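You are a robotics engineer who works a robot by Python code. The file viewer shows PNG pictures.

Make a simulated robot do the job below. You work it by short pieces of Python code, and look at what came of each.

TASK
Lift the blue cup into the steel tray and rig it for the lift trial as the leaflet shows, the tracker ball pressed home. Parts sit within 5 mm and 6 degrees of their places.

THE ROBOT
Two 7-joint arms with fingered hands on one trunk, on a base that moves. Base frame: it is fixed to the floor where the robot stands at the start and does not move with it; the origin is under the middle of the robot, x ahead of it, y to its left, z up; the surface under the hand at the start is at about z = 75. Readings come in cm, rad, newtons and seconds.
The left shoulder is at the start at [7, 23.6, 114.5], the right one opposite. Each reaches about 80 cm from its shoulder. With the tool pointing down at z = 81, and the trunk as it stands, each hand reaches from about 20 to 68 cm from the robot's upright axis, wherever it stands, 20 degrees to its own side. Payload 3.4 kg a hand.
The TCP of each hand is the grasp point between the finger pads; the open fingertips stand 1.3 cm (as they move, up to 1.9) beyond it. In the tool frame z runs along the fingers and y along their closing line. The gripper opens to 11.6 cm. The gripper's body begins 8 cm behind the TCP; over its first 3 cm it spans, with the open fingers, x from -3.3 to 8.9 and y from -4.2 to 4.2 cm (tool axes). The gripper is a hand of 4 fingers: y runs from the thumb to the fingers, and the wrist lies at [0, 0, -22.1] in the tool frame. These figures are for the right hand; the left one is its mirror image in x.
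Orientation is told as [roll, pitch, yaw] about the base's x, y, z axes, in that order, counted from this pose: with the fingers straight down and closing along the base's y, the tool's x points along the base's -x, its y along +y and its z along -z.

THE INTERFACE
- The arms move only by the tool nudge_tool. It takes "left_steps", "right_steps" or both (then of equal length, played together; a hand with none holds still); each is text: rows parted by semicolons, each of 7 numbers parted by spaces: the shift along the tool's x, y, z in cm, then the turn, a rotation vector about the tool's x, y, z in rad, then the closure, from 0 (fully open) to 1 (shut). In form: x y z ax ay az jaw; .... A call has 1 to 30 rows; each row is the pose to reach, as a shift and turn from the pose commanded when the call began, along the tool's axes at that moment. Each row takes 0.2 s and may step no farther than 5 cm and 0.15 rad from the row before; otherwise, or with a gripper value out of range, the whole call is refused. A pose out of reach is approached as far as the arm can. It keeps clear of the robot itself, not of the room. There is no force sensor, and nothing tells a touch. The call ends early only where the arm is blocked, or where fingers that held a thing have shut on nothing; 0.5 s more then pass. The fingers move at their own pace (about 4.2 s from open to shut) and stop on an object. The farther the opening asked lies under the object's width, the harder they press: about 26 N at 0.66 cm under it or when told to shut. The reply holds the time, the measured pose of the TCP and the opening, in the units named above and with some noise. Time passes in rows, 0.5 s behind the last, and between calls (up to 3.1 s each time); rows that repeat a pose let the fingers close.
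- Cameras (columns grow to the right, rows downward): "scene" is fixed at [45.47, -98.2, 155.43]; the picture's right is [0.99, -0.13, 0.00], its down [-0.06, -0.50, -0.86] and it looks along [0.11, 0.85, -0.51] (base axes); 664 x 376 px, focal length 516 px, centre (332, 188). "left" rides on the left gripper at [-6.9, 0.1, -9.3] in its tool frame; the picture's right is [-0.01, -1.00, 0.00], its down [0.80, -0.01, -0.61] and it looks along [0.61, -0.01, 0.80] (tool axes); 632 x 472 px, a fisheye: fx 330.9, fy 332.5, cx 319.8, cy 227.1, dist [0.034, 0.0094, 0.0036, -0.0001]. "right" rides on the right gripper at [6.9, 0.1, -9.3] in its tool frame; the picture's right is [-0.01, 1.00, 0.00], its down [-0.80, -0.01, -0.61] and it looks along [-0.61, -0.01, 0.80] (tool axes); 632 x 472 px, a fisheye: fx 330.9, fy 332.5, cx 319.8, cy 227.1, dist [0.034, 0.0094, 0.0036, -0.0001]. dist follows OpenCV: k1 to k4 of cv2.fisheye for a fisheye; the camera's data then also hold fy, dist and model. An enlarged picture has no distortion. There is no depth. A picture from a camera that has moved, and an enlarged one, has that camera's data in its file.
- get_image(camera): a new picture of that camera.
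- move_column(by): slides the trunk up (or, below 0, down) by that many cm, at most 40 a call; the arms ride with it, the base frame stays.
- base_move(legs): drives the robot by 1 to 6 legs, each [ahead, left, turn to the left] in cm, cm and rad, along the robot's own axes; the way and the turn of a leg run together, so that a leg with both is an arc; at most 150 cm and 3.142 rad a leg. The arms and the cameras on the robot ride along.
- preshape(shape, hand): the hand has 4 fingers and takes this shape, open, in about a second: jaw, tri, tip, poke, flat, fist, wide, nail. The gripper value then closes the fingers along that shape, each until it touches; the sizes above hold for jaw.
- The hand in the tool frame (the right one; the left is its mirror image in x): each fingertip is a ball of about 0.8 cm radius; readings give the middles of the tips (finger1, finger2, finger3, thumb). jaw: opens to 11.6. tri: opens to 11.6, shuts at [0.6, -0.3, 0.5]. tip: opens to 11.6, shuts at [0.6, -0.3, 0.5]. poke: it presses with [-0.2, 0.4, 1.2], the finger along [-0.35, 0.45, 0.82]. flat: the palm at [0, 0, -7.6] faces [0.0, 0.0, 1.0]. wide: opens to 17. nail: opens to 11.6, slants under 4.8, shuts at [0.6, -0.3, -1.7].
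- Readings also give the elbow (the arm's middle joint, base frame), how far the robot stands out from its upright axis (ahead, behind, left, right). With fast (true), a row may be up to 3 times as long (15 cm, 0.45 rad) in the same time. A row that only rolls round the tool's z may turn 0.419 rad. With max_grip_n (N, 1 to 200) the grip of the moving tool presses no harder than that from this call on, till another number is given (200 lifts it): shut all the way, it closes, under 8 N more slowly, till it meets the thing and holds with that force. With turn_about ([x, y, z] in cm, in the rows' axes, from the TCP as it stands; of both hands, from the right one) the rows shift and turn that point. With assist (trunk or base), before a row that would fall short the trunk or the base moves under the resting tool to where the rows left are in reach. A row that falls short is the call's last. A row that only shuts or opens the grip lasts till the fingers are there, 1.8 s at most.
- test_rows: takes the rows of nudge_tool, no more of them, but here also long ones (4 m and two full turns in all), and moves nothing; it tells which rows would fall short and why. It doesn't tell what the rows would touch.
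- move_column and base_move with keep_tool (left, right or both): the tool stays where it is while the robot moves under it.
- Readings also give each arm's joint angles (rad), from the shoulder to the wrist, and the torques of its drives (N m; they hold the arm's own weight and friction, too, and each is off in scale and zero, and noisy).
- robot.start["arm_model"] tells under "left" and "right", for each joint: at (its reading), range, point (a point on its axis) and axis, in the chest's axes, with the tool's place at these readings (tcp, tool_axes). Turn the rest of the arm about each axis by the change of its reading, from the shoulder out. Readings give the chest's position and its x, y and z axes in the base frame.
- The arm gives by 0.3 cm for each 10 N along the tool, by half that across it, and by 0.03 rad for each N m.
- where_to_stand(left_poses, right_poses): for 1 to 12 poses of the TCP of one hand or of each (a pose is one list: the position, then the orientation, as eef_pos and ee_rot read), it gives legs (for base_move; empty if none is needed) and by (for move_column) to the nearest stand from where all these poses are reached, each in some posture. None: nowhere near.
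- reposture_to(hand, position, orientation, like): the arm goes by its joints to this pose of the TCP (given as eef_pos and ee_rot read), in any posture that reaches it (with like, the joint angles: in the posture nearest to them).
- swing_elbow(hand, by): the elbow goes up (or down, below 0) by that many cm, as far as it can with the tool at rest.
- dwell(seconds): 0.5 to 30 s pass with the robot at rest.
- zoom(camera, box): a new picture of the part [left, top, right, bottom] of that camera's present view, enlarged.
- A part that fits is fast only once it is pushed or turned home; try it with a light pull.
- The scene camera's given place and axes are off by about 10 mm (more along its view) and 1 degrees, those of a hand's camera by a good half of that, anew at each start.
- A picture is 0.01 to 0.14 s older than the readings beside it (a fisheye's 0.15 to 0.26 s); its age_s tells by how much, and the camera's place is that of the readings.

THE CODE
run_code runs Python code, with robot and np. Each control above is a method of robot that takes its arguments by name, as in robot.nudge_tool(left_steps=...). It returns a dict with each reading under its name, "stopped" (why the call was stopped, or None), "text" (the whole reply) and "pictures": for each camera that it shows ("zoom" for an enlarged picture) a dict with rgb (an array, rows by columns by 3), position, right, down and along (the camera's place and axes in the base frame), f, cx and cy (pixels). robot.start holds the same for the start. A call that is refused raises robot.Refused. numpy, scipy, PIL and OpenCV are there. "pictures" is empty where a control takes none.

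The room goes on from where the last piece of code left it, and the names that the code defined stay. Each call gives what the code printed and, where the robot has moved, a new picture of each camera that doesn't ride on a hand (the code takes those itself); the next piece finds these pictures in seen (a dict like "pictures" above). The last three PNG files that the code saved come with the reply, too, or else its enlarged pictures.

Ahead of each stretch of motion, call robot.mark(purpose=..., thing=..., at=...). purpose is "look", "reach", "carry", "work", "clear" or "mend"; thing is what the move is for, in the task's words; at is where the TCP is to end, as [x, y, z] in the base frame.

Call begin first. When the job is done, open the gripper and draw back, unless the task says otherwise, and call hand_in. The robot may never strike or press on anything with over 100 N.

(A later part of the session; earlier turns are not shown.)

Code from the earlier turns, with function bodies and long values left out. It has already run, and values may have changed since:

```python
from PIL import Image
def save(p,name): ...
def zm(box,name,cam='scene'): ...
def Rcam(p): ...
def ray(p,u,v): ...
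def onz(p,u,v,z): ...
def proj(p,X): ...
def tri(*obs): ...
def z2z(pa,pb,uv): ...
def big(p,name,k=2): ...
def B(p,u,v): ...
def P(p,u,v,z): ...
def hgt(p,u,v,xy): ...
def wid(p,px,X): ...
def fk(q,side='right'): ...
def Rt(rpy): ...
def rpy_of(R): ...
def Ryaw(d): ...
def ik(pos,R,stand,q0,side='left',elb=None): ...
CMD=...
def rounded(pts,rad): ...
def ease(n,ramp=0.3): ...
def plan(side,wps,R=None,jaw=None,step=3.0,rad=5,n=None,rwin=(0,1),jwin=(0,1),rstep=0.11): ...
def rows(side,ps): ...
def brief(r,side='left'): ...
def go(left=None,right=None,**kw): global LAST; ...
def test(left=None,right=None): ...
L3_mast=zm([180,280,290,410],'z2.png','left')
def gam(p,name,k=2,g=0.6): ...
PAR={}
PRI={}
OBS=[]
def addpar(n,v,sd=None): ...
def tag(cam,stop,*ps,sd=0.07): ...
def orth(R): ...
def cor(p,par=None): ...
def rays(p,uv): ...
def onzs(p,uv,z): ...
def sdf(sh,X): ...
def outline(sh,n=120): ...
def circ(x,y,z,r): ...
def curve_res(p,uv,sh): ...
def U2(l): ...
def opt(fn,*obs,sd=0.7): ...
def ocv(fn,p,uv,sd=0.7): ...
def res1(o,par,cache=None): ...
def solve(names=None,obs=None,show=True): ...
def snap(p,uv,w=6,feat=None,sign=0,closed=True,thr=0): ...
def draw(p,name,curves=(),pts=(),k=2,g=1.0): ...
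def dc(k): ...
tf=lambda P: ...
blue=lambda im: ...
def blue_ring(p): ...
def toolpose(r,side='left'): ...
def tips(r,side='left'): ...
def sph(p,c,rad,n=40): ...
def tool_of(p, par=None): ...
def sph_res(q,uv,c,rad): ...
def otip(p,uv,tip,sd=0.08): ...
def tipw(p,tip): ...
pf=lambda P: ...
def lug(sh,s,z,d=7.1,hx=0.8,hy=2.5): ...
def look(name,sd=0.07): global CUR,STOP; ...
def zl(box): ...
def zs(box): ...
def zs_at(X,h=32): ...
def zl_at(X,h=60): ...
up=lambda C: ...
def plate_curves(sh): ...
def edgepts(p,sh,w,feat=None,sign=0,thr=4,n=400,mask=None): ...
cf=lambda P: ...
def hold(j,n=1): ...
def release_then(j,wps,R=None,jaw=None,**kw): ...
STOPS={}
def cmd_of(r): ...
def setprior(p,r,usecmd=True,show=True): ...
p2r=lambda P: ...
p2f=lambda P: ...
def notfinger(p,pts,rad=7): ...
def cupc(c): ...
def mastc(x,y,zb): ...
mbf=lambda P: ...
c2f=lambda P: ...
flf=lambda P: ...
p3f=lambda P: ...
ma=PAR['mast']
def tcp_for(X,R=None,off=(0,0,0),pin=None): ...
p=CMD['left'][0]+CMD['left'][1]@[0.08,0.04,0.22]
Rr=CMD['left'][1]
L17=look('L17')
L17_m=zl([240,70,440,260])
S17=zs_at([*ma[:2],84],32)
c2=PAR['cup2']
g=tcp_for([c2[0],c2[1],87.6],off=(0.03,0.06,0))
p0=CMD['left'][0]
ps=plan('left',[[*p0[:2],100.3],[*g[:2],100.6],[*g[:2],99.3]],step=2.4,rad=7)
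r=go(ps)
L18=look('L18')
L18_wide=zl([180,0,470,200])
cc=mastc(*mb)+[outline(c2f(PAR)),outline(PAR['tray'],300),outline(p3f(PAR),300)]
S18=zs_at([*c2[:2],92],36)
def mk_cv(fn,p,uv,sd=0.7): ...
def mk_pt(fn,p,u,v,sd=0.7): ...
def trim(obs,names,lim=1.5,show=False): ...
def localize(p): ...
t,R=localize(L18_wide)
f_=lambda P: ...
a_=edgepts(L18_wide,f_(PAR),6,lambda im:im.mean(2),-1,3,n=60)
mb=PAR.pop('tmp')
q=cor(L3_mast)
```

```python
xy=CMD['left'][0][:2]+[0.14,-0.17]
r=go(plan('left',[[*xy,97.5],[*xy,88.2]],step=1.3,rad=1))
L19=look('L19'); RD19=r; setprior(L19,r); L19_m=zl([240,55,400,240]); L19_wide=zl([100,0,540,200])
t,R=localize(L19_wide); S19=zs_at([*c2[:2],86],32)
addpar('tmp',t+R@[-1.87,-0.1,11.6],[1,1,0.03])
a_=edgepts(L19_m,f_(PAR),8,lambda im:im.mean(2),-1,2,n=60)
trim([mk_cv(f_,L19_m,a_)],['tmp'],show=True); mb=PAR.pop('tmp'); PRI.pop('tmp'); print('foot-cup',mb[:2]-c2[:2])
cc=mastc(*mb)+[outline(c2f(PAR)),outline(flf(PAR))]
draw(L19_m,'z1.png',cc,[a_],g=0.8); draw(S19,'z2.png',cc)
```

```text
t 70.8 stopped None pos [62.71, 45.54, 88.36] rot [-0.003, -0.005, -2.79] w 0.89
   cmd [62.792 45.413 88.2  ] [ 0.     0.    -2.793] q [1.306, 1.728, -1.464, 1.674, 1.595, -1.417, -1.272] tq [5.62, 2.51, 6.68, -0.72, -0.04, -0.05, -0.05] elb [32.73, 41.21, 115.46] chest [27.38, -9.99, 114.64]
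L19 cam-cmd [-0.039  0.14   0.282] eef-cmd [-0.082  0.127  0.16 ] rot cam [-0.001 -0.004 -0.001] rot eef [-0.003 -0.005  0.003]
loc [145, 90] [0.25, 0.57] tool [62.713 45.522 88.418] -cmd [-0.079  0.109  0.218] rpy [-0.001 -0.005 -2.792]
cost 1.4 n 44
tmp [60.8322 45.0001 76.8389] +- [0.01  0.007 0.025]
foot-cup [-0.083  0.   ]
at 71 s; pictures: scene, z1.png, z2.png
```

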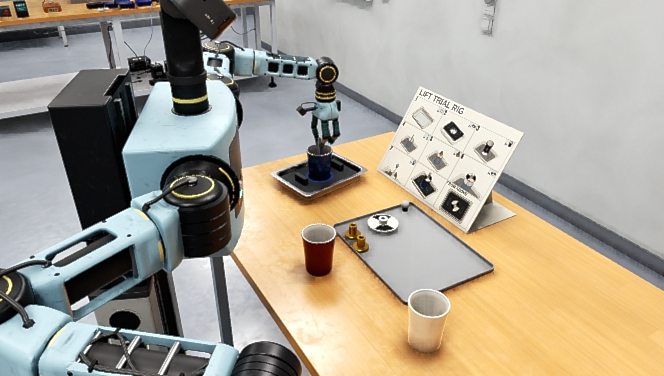

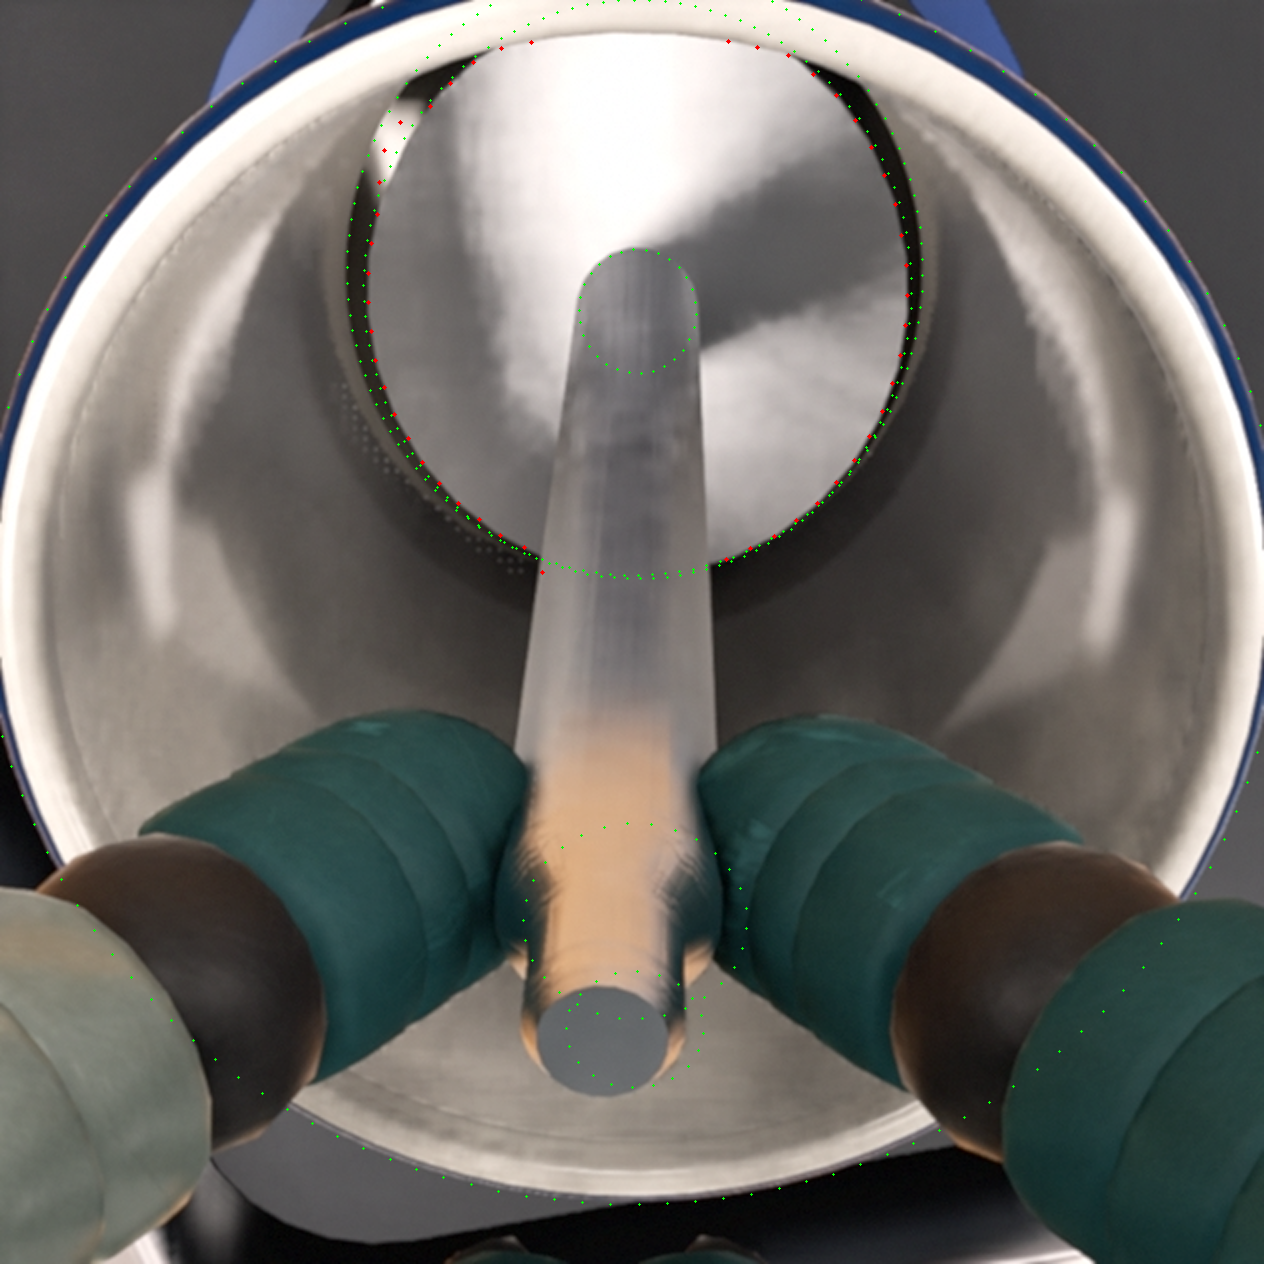

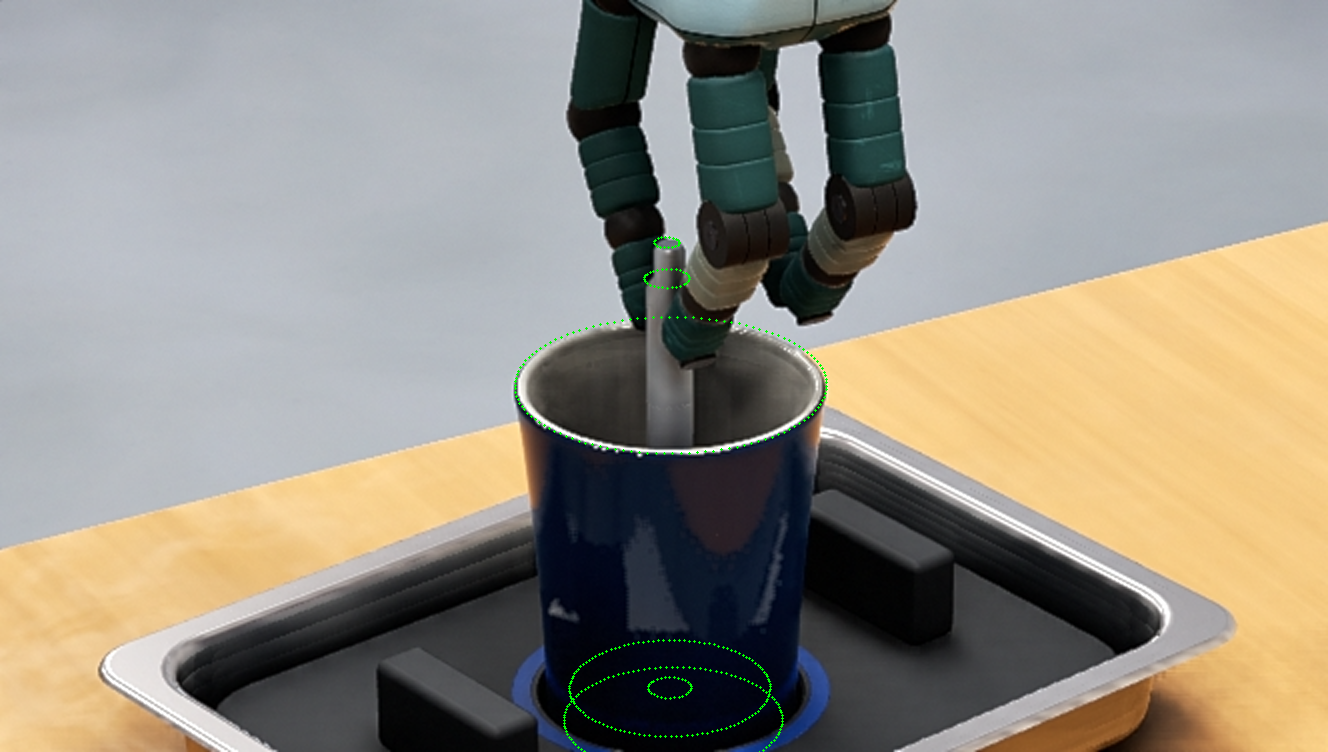

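```python
p=CMD['left'][0]+[0.05,0.01,-0.6]
r=go(plan('left',[p],n=3))
robot.mark(purpose='clear',thing='mast',at=[float(p[0]),float(p[1]),93.5])
Rr=CMD['left'][1]
r=go([(p,Rr,0.88)]+release_then(0.72,[[*p[:2],93.5]],step=1.6,jaw=0.64))
L20=look('L20'); RD20=r; setprior(L20,r); L20_m=zl([240,40,400,210]); L20_wide=zl([130,0,510,220])
t,R=localize(L20_wide); S20=zs_at([*c2[:2],86],32)
addpar('mast2',[c2[0],c2[1],76.24]); m2f=lambda P:circ(*P['mast2'],P['mr'][0])
cc=mastc(*PAR['mast2'])+[outline(c2f(PAR)),outline(flf(PAR))]
draw(L20_m,'z1.png',cc,g=0.8); draw(S20,'z2.png',cc)
```

```text
t 71.7 stopped None pos [62.74, 45.39, 87.98] rot [-0.003, -0.004, -2.79] w 0.89
   cmd [62.842 45.423 87.6  ] [ 0.     0.    -2.793] q [1.299, 1.726, -1.471, 1.676, 1.593, -1.401, -1.269] tq [4.38, 2.1, 5.43, -0.19, 0.1, 0.08, -0.02] elb [33.23, 41.04, 115.41] chest [27.35, -10.02, 114.65]
t 74.4 stopped None pos [62.93, 45.44, 93.66] rot [-0.003, -0.004, -2.79] w 4.25
   cmd [62.842 45.423 93.5  ] [ 0.     0.    -2.793] q [1.349, 1.738, -1.344, 1.682, 1.607, -1.58, -1.269] tq [6.39, 1.91, 7.06, -0.56, -0.05, -0.18, 0.0] elb [32.71, 41.01, 115.72] chest [27.37, -10.0, 114.64]
L20 cam-cmd [-0.071  0.108  0.298] eef-cmd [0.088 0.017 0.16 ] rot cam [-0.002 -0.005  0.   ] rot eef [-0.003 -0.004  0.003]
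loc [169, 108] [0.27, 0.61] tool [62.895 45.475 93.556] -cmd [0.053 0.052 0.056] rpy [-0.002 -0.005 -2.792]
at 74 s; pictures: scene, z1.png, z2.png
```

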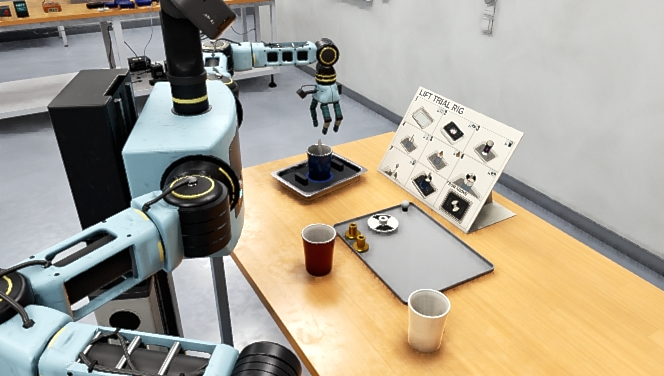

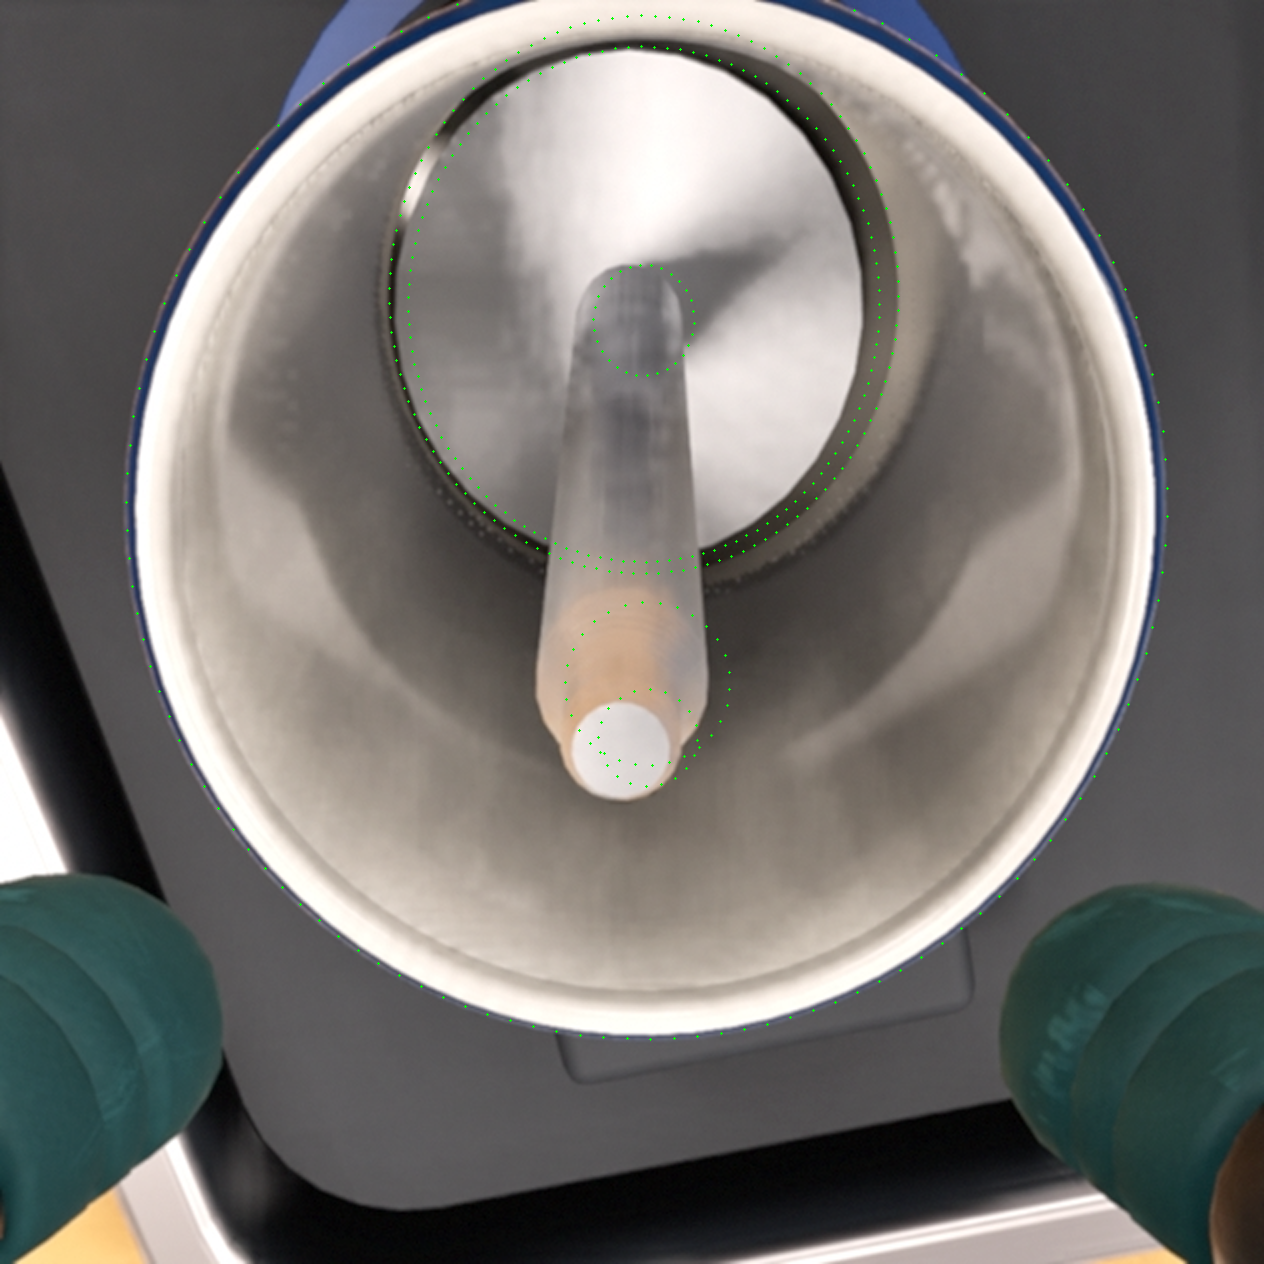

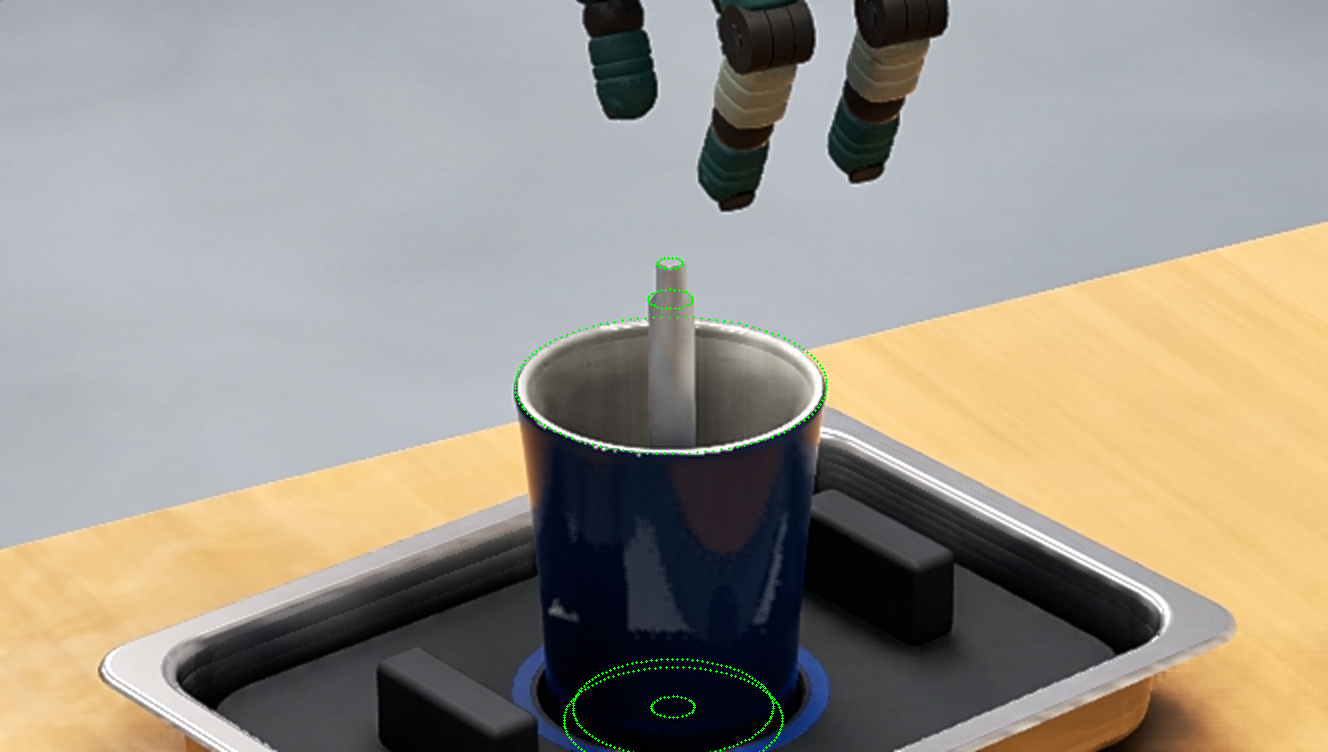

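```python
ML=PAR['mast'][3]-PAR['mast'][2]
m2t=lambda P:P['mast2']+[0,0,ML]
a_=edgepts(L20_m,m2f(PAR),12,lambda im:im.mean(2),-1,3,n=60)
ob=[mk_cv(m2f,L20_m,a_),mk_pt(m2t,L20_m,621,750),mk_pt(m2t,S20,671,264)]; trim(ob,['mast2'],show=True); print([res1(o,PAR).std() for o in ob]); print('tip',m2t(PAR))
w=PAR['w2']; wz=PAR['wz'][0]; print(PAR['w1'],w,wz)
g=tcp_for([w[0],w[1],wz-0.7],off=(0,0.05,0.05))
robot.mark(purpose='reach',thing='first brass weight',at=[float(v) for v in g])
ps=plan('left',[[66.5,32,93],[*g[:2],87],[*g[:2],81.8]],jaw=0.69,step=3.2,rad=8)
r=go(ps)
L21=look('L21'); RD21=r; setprior(L21,r); L21_w=zl([150,50,400,260])
def wc(x,y,zt): return [outline(circ(x,y,zt,1.1),50),outline(circ(x,y,zt,0.66),30),outline(circ(x,y,zt-2.6,2.1),80),outline(circ(x,y,zt-3.4,2.1),80)]
cc=wc(*PAR['w1'],wz)+wc(*w,wz)
draw(L21_w,'z1.png',cc); S21=zs_at([*w,79],32); draw(S21,'z2.png',cc)
```

```text
cost 8.2 n 56
mast2 [60.9529 44.8262 76.4361] +- [0.01  0.007 0.036]
[np.float64(0.28974722461870744), np.float64(0.6073234743664955), np.float64(1.7889856786322866)]
tip [60.953 44.826 89.589]
[67.245  7.704] [66.15  13.452] 78.73662560590358
t 78.1 stopped None pos [67.98, 14.02, 81.86] rot [-0.005, -0.005, -2.79] w 3.57
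   cmd [67.917 14.045 81.8  ] [ 0.     0.    -2.793] q [1.243, 1.107, -1.545, 2.035, 1.321, -1.403, -0.271] tq [11.18, 2.1, 6.06, 1.42, -0.05, 0.01, -0.06] elb [48.44, 36.38, 109.85] chest [27.47, -10.05, 114.57]
L21 cam-cmd [0.088 0.157 0.067] eef-cmd [ 0.063 -0.025  0.06 ] rot cam [-0.003 -0.005  0.001] rot eef [-0.005 -0.005  0.003]
at 78 s; pictures: scene, z1.png, z2.png
```

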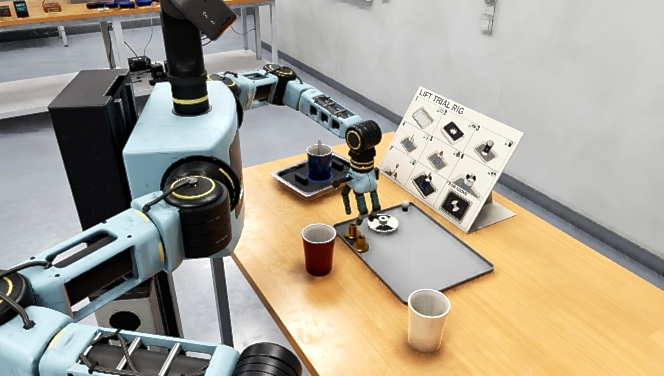

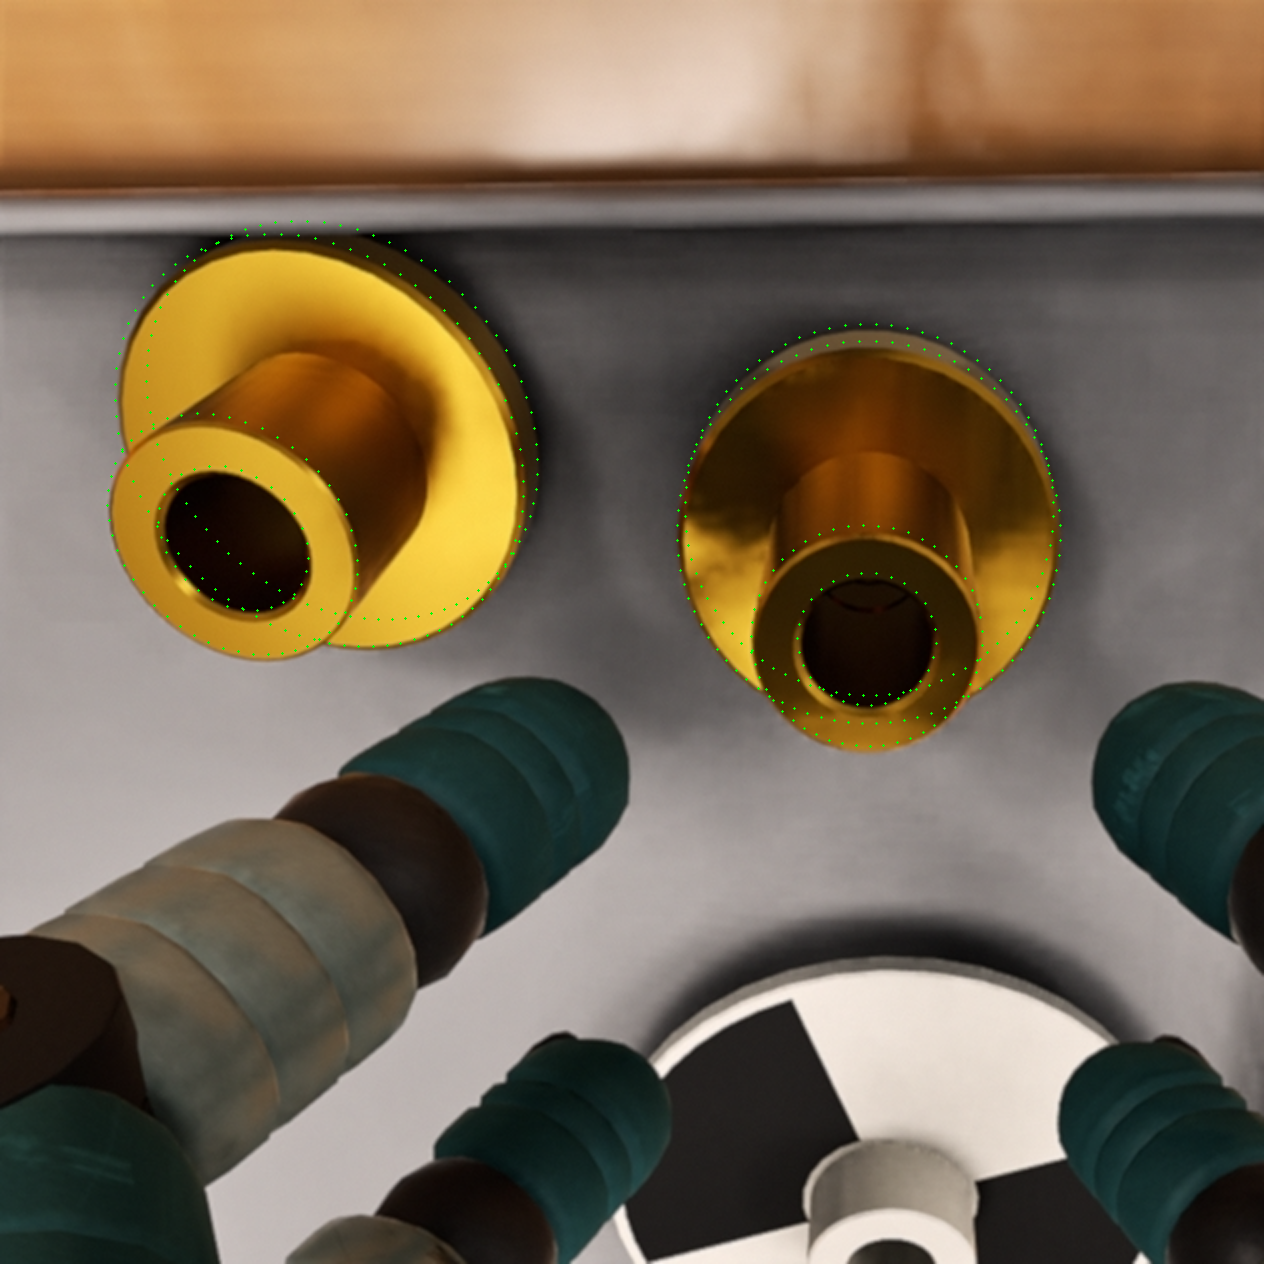

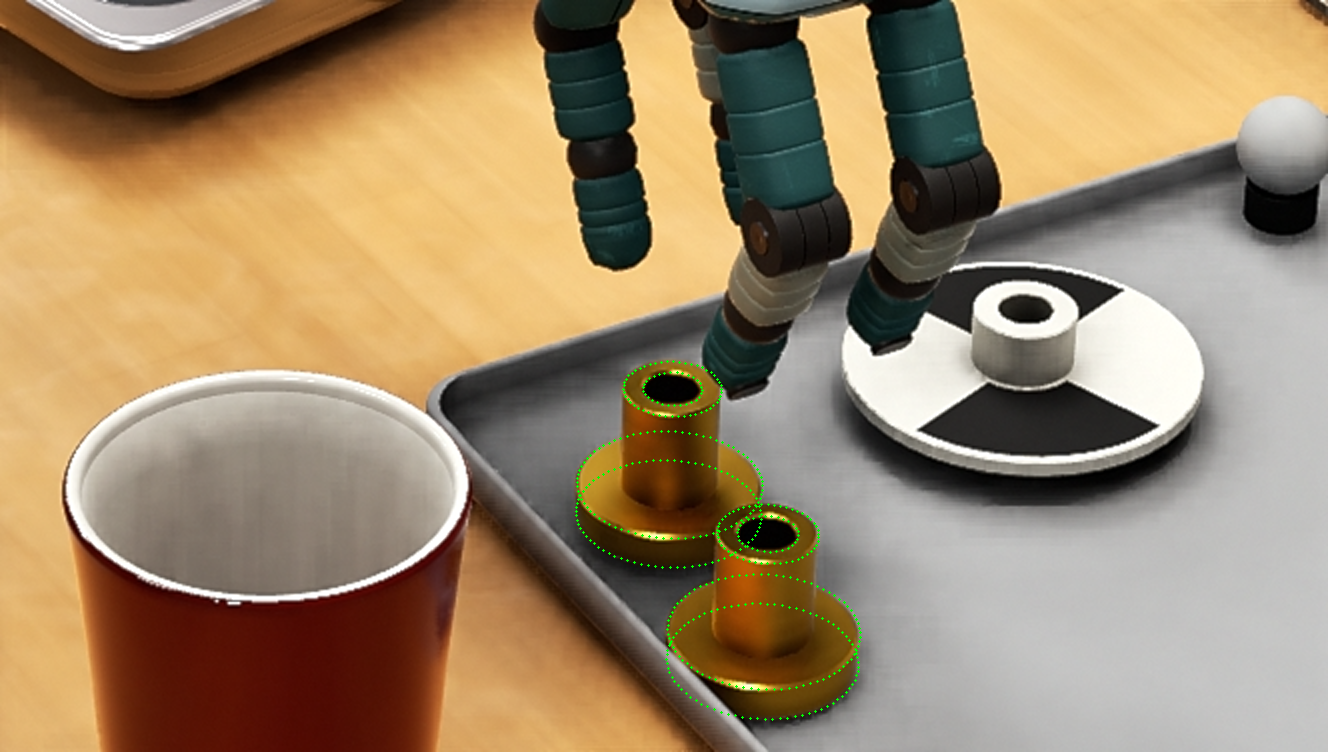

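```python
n0=len(OBS)
opt(lambda P:np.r_[P['w2'],P['wz']],(L21_w,867,646)); opt(lambda P:np.r_[P['w1'],P['wz']],(L21_w,235,545)); opt(dc(2),(L21_w,792,999)); opt(dc(3),(L21_w,646,1261),sd=1.5)
solve(['s_L21'],OBS[n0:]); t,R=tool_of(L21); off=t-CMD['left'][0]; print(off)
g=tcp_for([w[0],w[1],wz-0.72],R=R,off=off+[0,0,0.05]); print(g)
ps=plan('left',[g],step=1.2); ps+=[(g,ps[-1][1],0.69),(g,ps[-1][1],0.88)]
r=go(ps,max_grip_n=12); print(r['left_fingertips'])
L22=look('L22'); RD22=r; setprior(L22,r); L22_w=zl([240,90,400,250]); t,R=tool_of(L22)
draw(L22_w,'z1.png',cc+[sph(L22,t+R@np.array(f),0.8,80) for f in r['left_fingertips']]); S22=zs_at([*w,79],32); draw(S22,'z2.png',cc)
```

```text
cost 0.7 n 14
s_L21 [-0.0938 -0.0957 -0.0354  0.0008  0.0003 -0.0006] +- [0.027 0.027 0.029 0.002 0.002 0.002]
[0.022 0.036 0.032]
[67.897 14.061 78.404]
t 81.8 stopped None pos [67.87, 14.23, 78.38] rot [-0.005, -0.005, -2.79] w 1.58
   cmd [67.897 14.061 78.404] [ 0.     0.    -2.793] q [1.18, 1.08, -1.574, 1.983, 1.258, -1.332, -0.278] tq [11.38, 2.6, 5.69, 1.48, -0.06, -0.27, -0.03] elb [48.63, 36.27, 108.75] chest [27.47, -10.07, 114.58]
[[-1.86, 1.6, 0.44], [1.87, 0.6, 0.09], [1.93, -0.64, 0.09], [-1.84, -1.58, 0.38]]
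L22 cam-cmd [ 0.051  0.228 -0.148] eef-cmd [-0.027  0.169 -0.024] rot cam [-0.002 -0.005  0.001] rot eef [-0.005 -0.005  0.003]
at 82 s; pictures: scene, z1.png, z2.png
```

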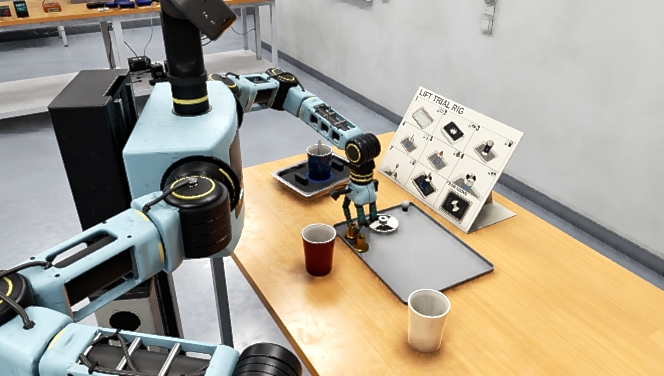

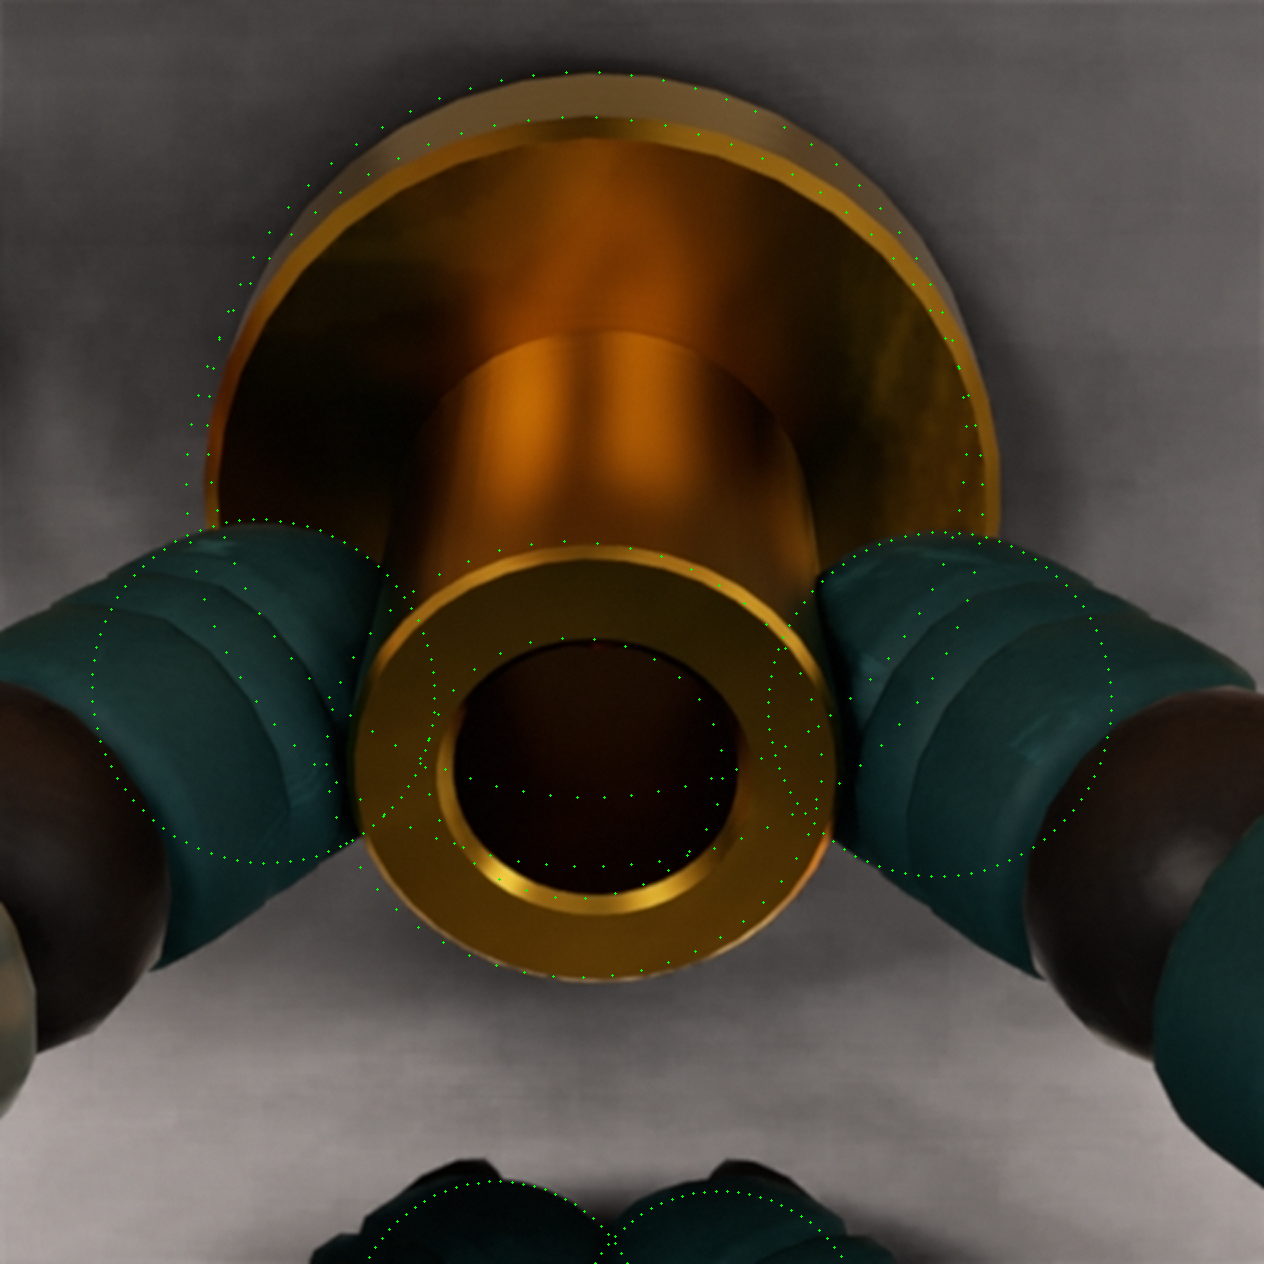

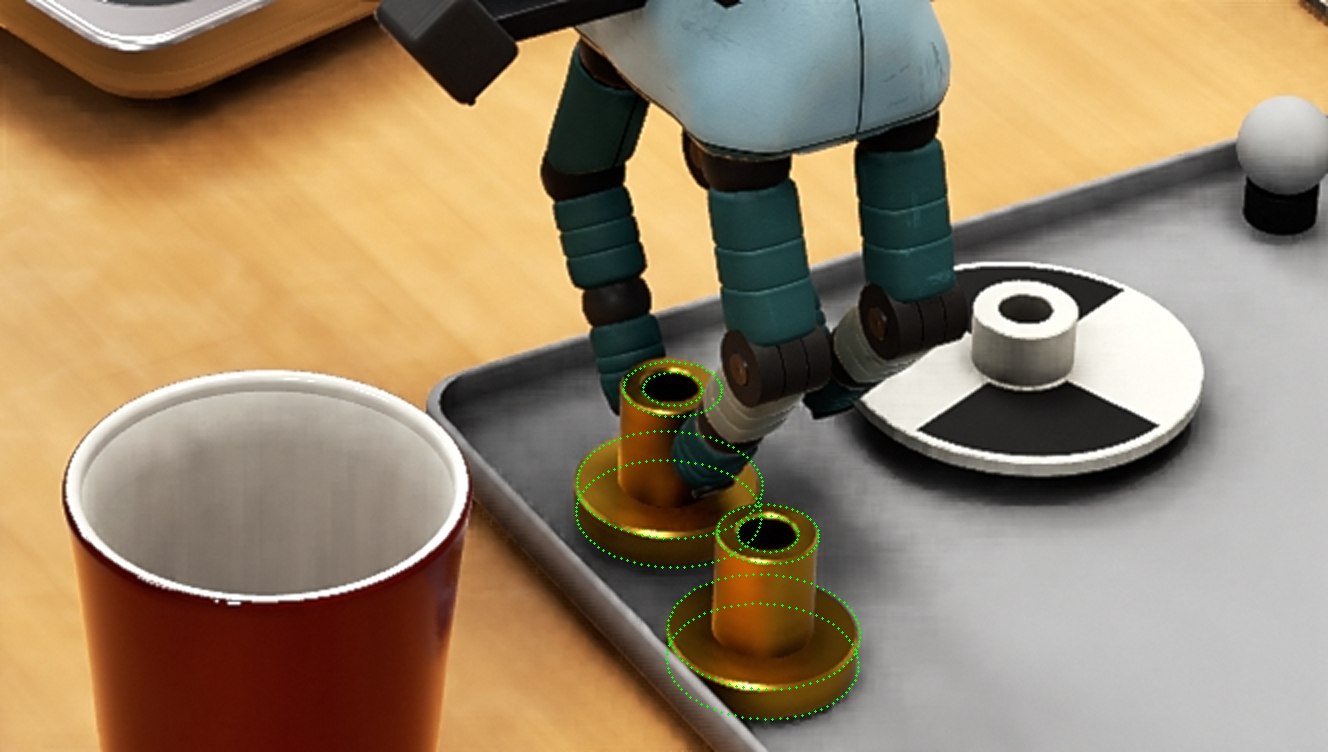

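```python
m2=PAR['mast2']; g=tcp_for([m2[0],m2[1],87.1],off=(-0.04,0.10,0)); p0=CMD['left'][0]
robot.mark(purpose='carry',thing='first brass weight onto the mast',at=[float(v) for v in g])
ps=plan('left',[[*p0[:2],87],[65,33,95.3],[*g[:2],95.3],[*g[:2],93.5]],step=2.7,rad=7)
r=go(ps); print(r['left_fingertips'])
L23=look('L23'); RD23=r; setprior(L23,r); L23_w=zl([240,90,400,250]); L23_wide=zl([130,0,510,220]); L23_m=zl([240,40,400,210])
t,R=localize(L23_wide); S23=zs_at([*c2[:2],90],30)
wt=t+R@[-1.88,0,-0.35]; print(wt)
cc=wc(*wt)+mastc(*m2)+[outline(c2f(PAR))]
draw(L23_w,'z1.png',cc); im=draw(S23,None,cc,k=4); Image.fromarray(im[300:1200,800:1900]).save('z2.png')
```

```text
t 86.3 stopped None pos [62.76, 45.5, 93.64] rot [-0.003, -0.004, -2.79] w 1.59
   cmd [62.76  45.369 93.5  ] [ 0.     0.    -2.793] q [1.415, 1.738, -1.401, 1.684, 1.597, -1.587, -1.269] tq [5.9, 2.07, 7.01, -0.08, -0.05, -0.02, -0.04] elb [32.71, 40.76, 115.35] chest [27.39, -10.0, 114.67]
[[-1.86, 1.6, 0.44], [1.87, 0.6, 0.09], [1.91, -0.76, 0.14], [-1.81, -1.56, 0.39]]
L23 cam-cmd [0.018 0.253 0.131] eef-cmd [0.    0.131 0.14 ] rot cam [-0.001 -0.006 -0.001] rot eef [-0.003 -0.004  0.003]
loc [140, 104] [0.16, 0.59] tool [62.842 45.457 93.699] -cmd [0.082 0.088 0.199] rpy [ 0.001 -0.004 -2.792]
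[61.077 44.814 94.057]
at 86 s; pictures: scene, z1.png, z2.png
```

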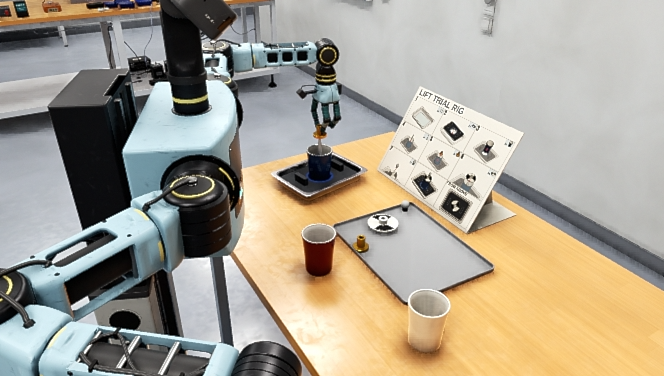

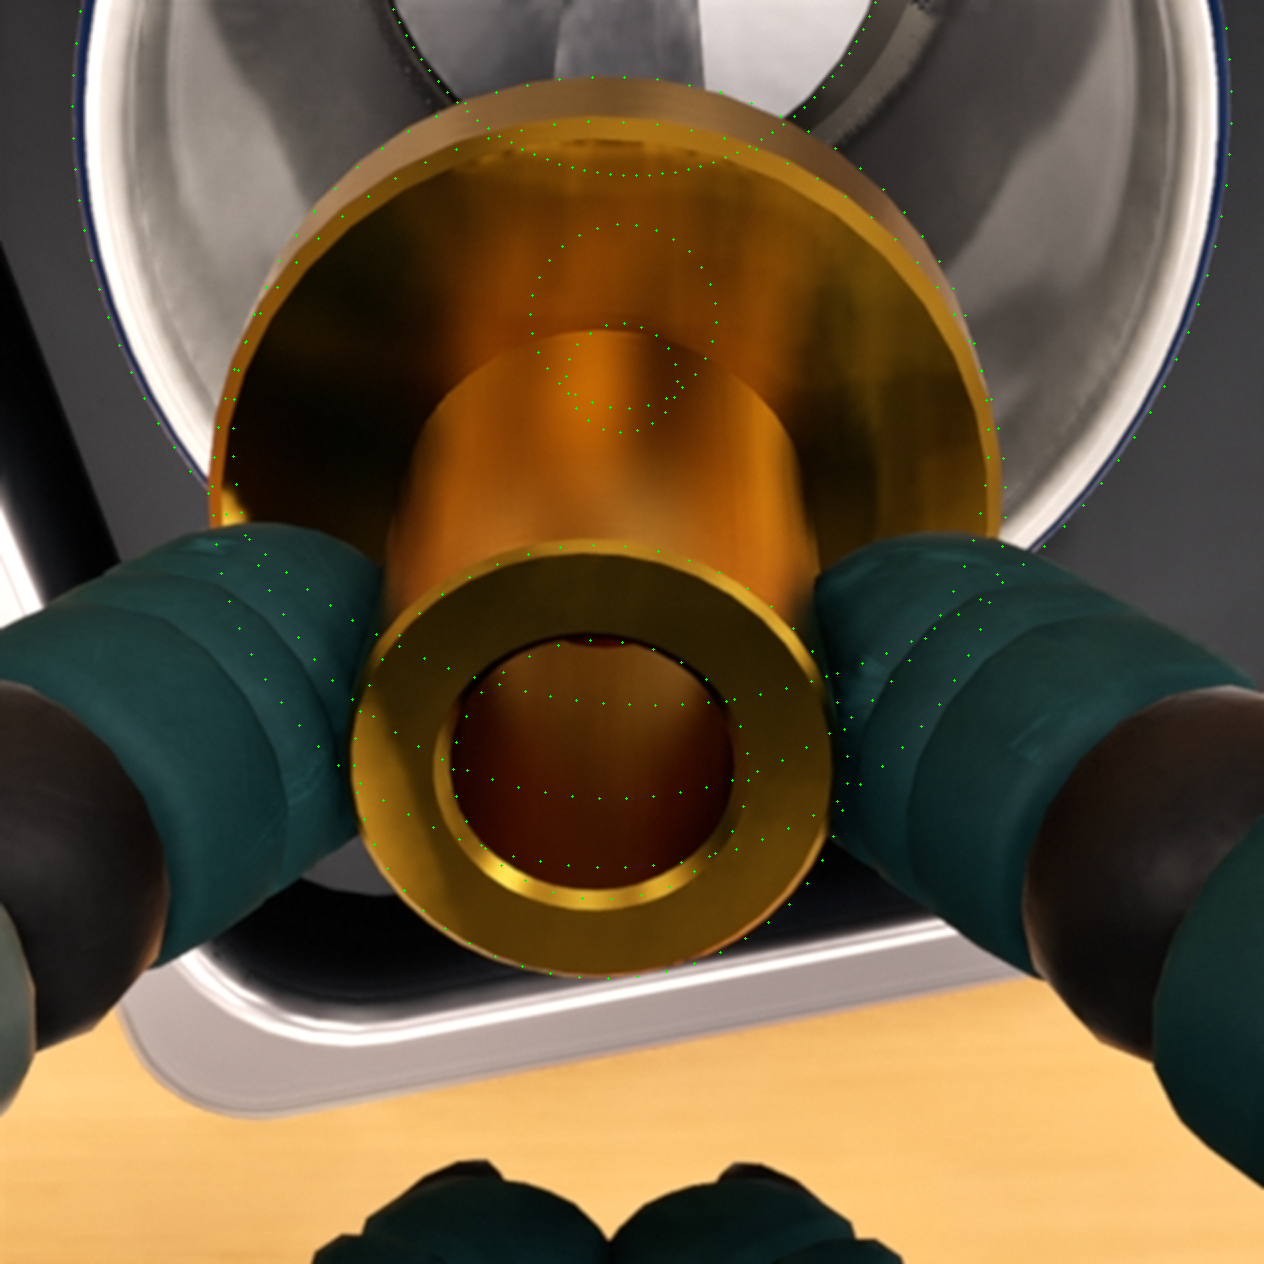

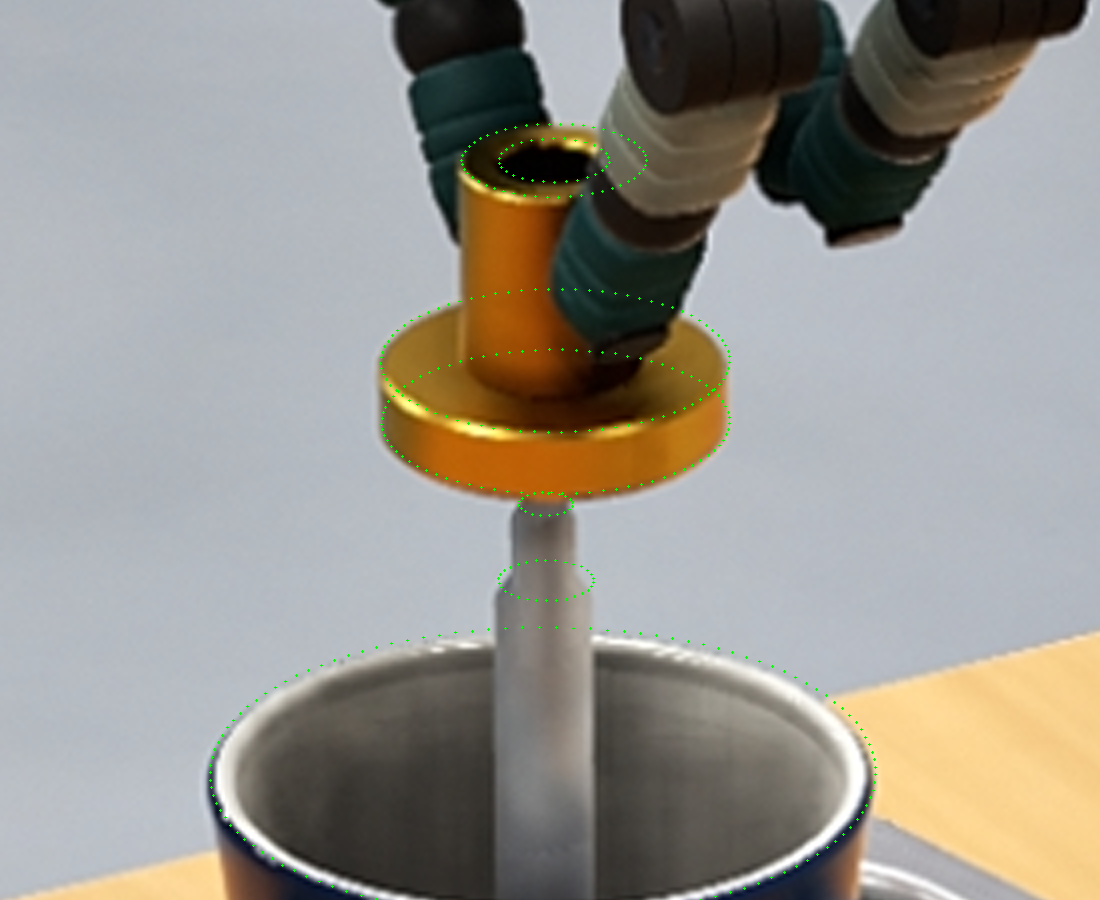

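```python
xy=CMD['left'][0][:2]+[-0.07,0.03]
r=go(plan('left',[[*xy,92.9],[*xy,87.5]],step=0.6,rad=0.3)); print(r['left_fingertips'])
L24=look('L24'); RD24=r; setprior(L24,r); L24_w=zl([240,90,400,250]); L24_wide=zl([100,0,540,200])
t,R=localize(L24_wide); S24=zs_at([*c2[:2],88],30)
wt=t+R@[-1.88,0,-0.35]; print(wt)
cc=wc(*wt)+mastc(*m2)+[outline(c2f(PAR))]
draw(L24_w,'z1.png',cc); im=draw(S24,None,cc,k=4); Image.fromarray(im[300:1200,800:1900]).save('z2.png')
```

```text
t 89.3 stopped None pos [62.83, 45.6, 87.59] rot [-0.003, -0.004, -2.79] w 1.59
   cmd [62.69  45.399 87.5  ] [ 0.     0.    -2.793] q [1.323, 1.723, -1.501, 1.665, 1.59, -1.396, -1.276] tq [6.13, 2.44, 6.79, -0.88, -0.1, -0.03, -0.02] elb [33.32, 41.18, 114.92] chest [27.39, -10.01, 114.67]
[[-1.86, 1.6, 0.44], [1.87, 0.6, 0.09], [1.91, -0.76, 0.14], [-1.81, -1.56, 0.39]]
L24 cam-cmd [0.132 0.307 0.043] eef-cmd [0.14  0.201 0.09 ] rot cam [-0.002 -0.004  0.003] rot eef [-0.003 -0.004  0.003]
loc [141, 87] [0.2, 0.48] tool [62.72  45.635 87.686] -cmd [0.031 0.235 0.186] rpy [-0.003 -0.005 -2.79 ]
[60.957 44.987 88.045]
at 89 s; pictures: scene, z1.png, z2.png
```

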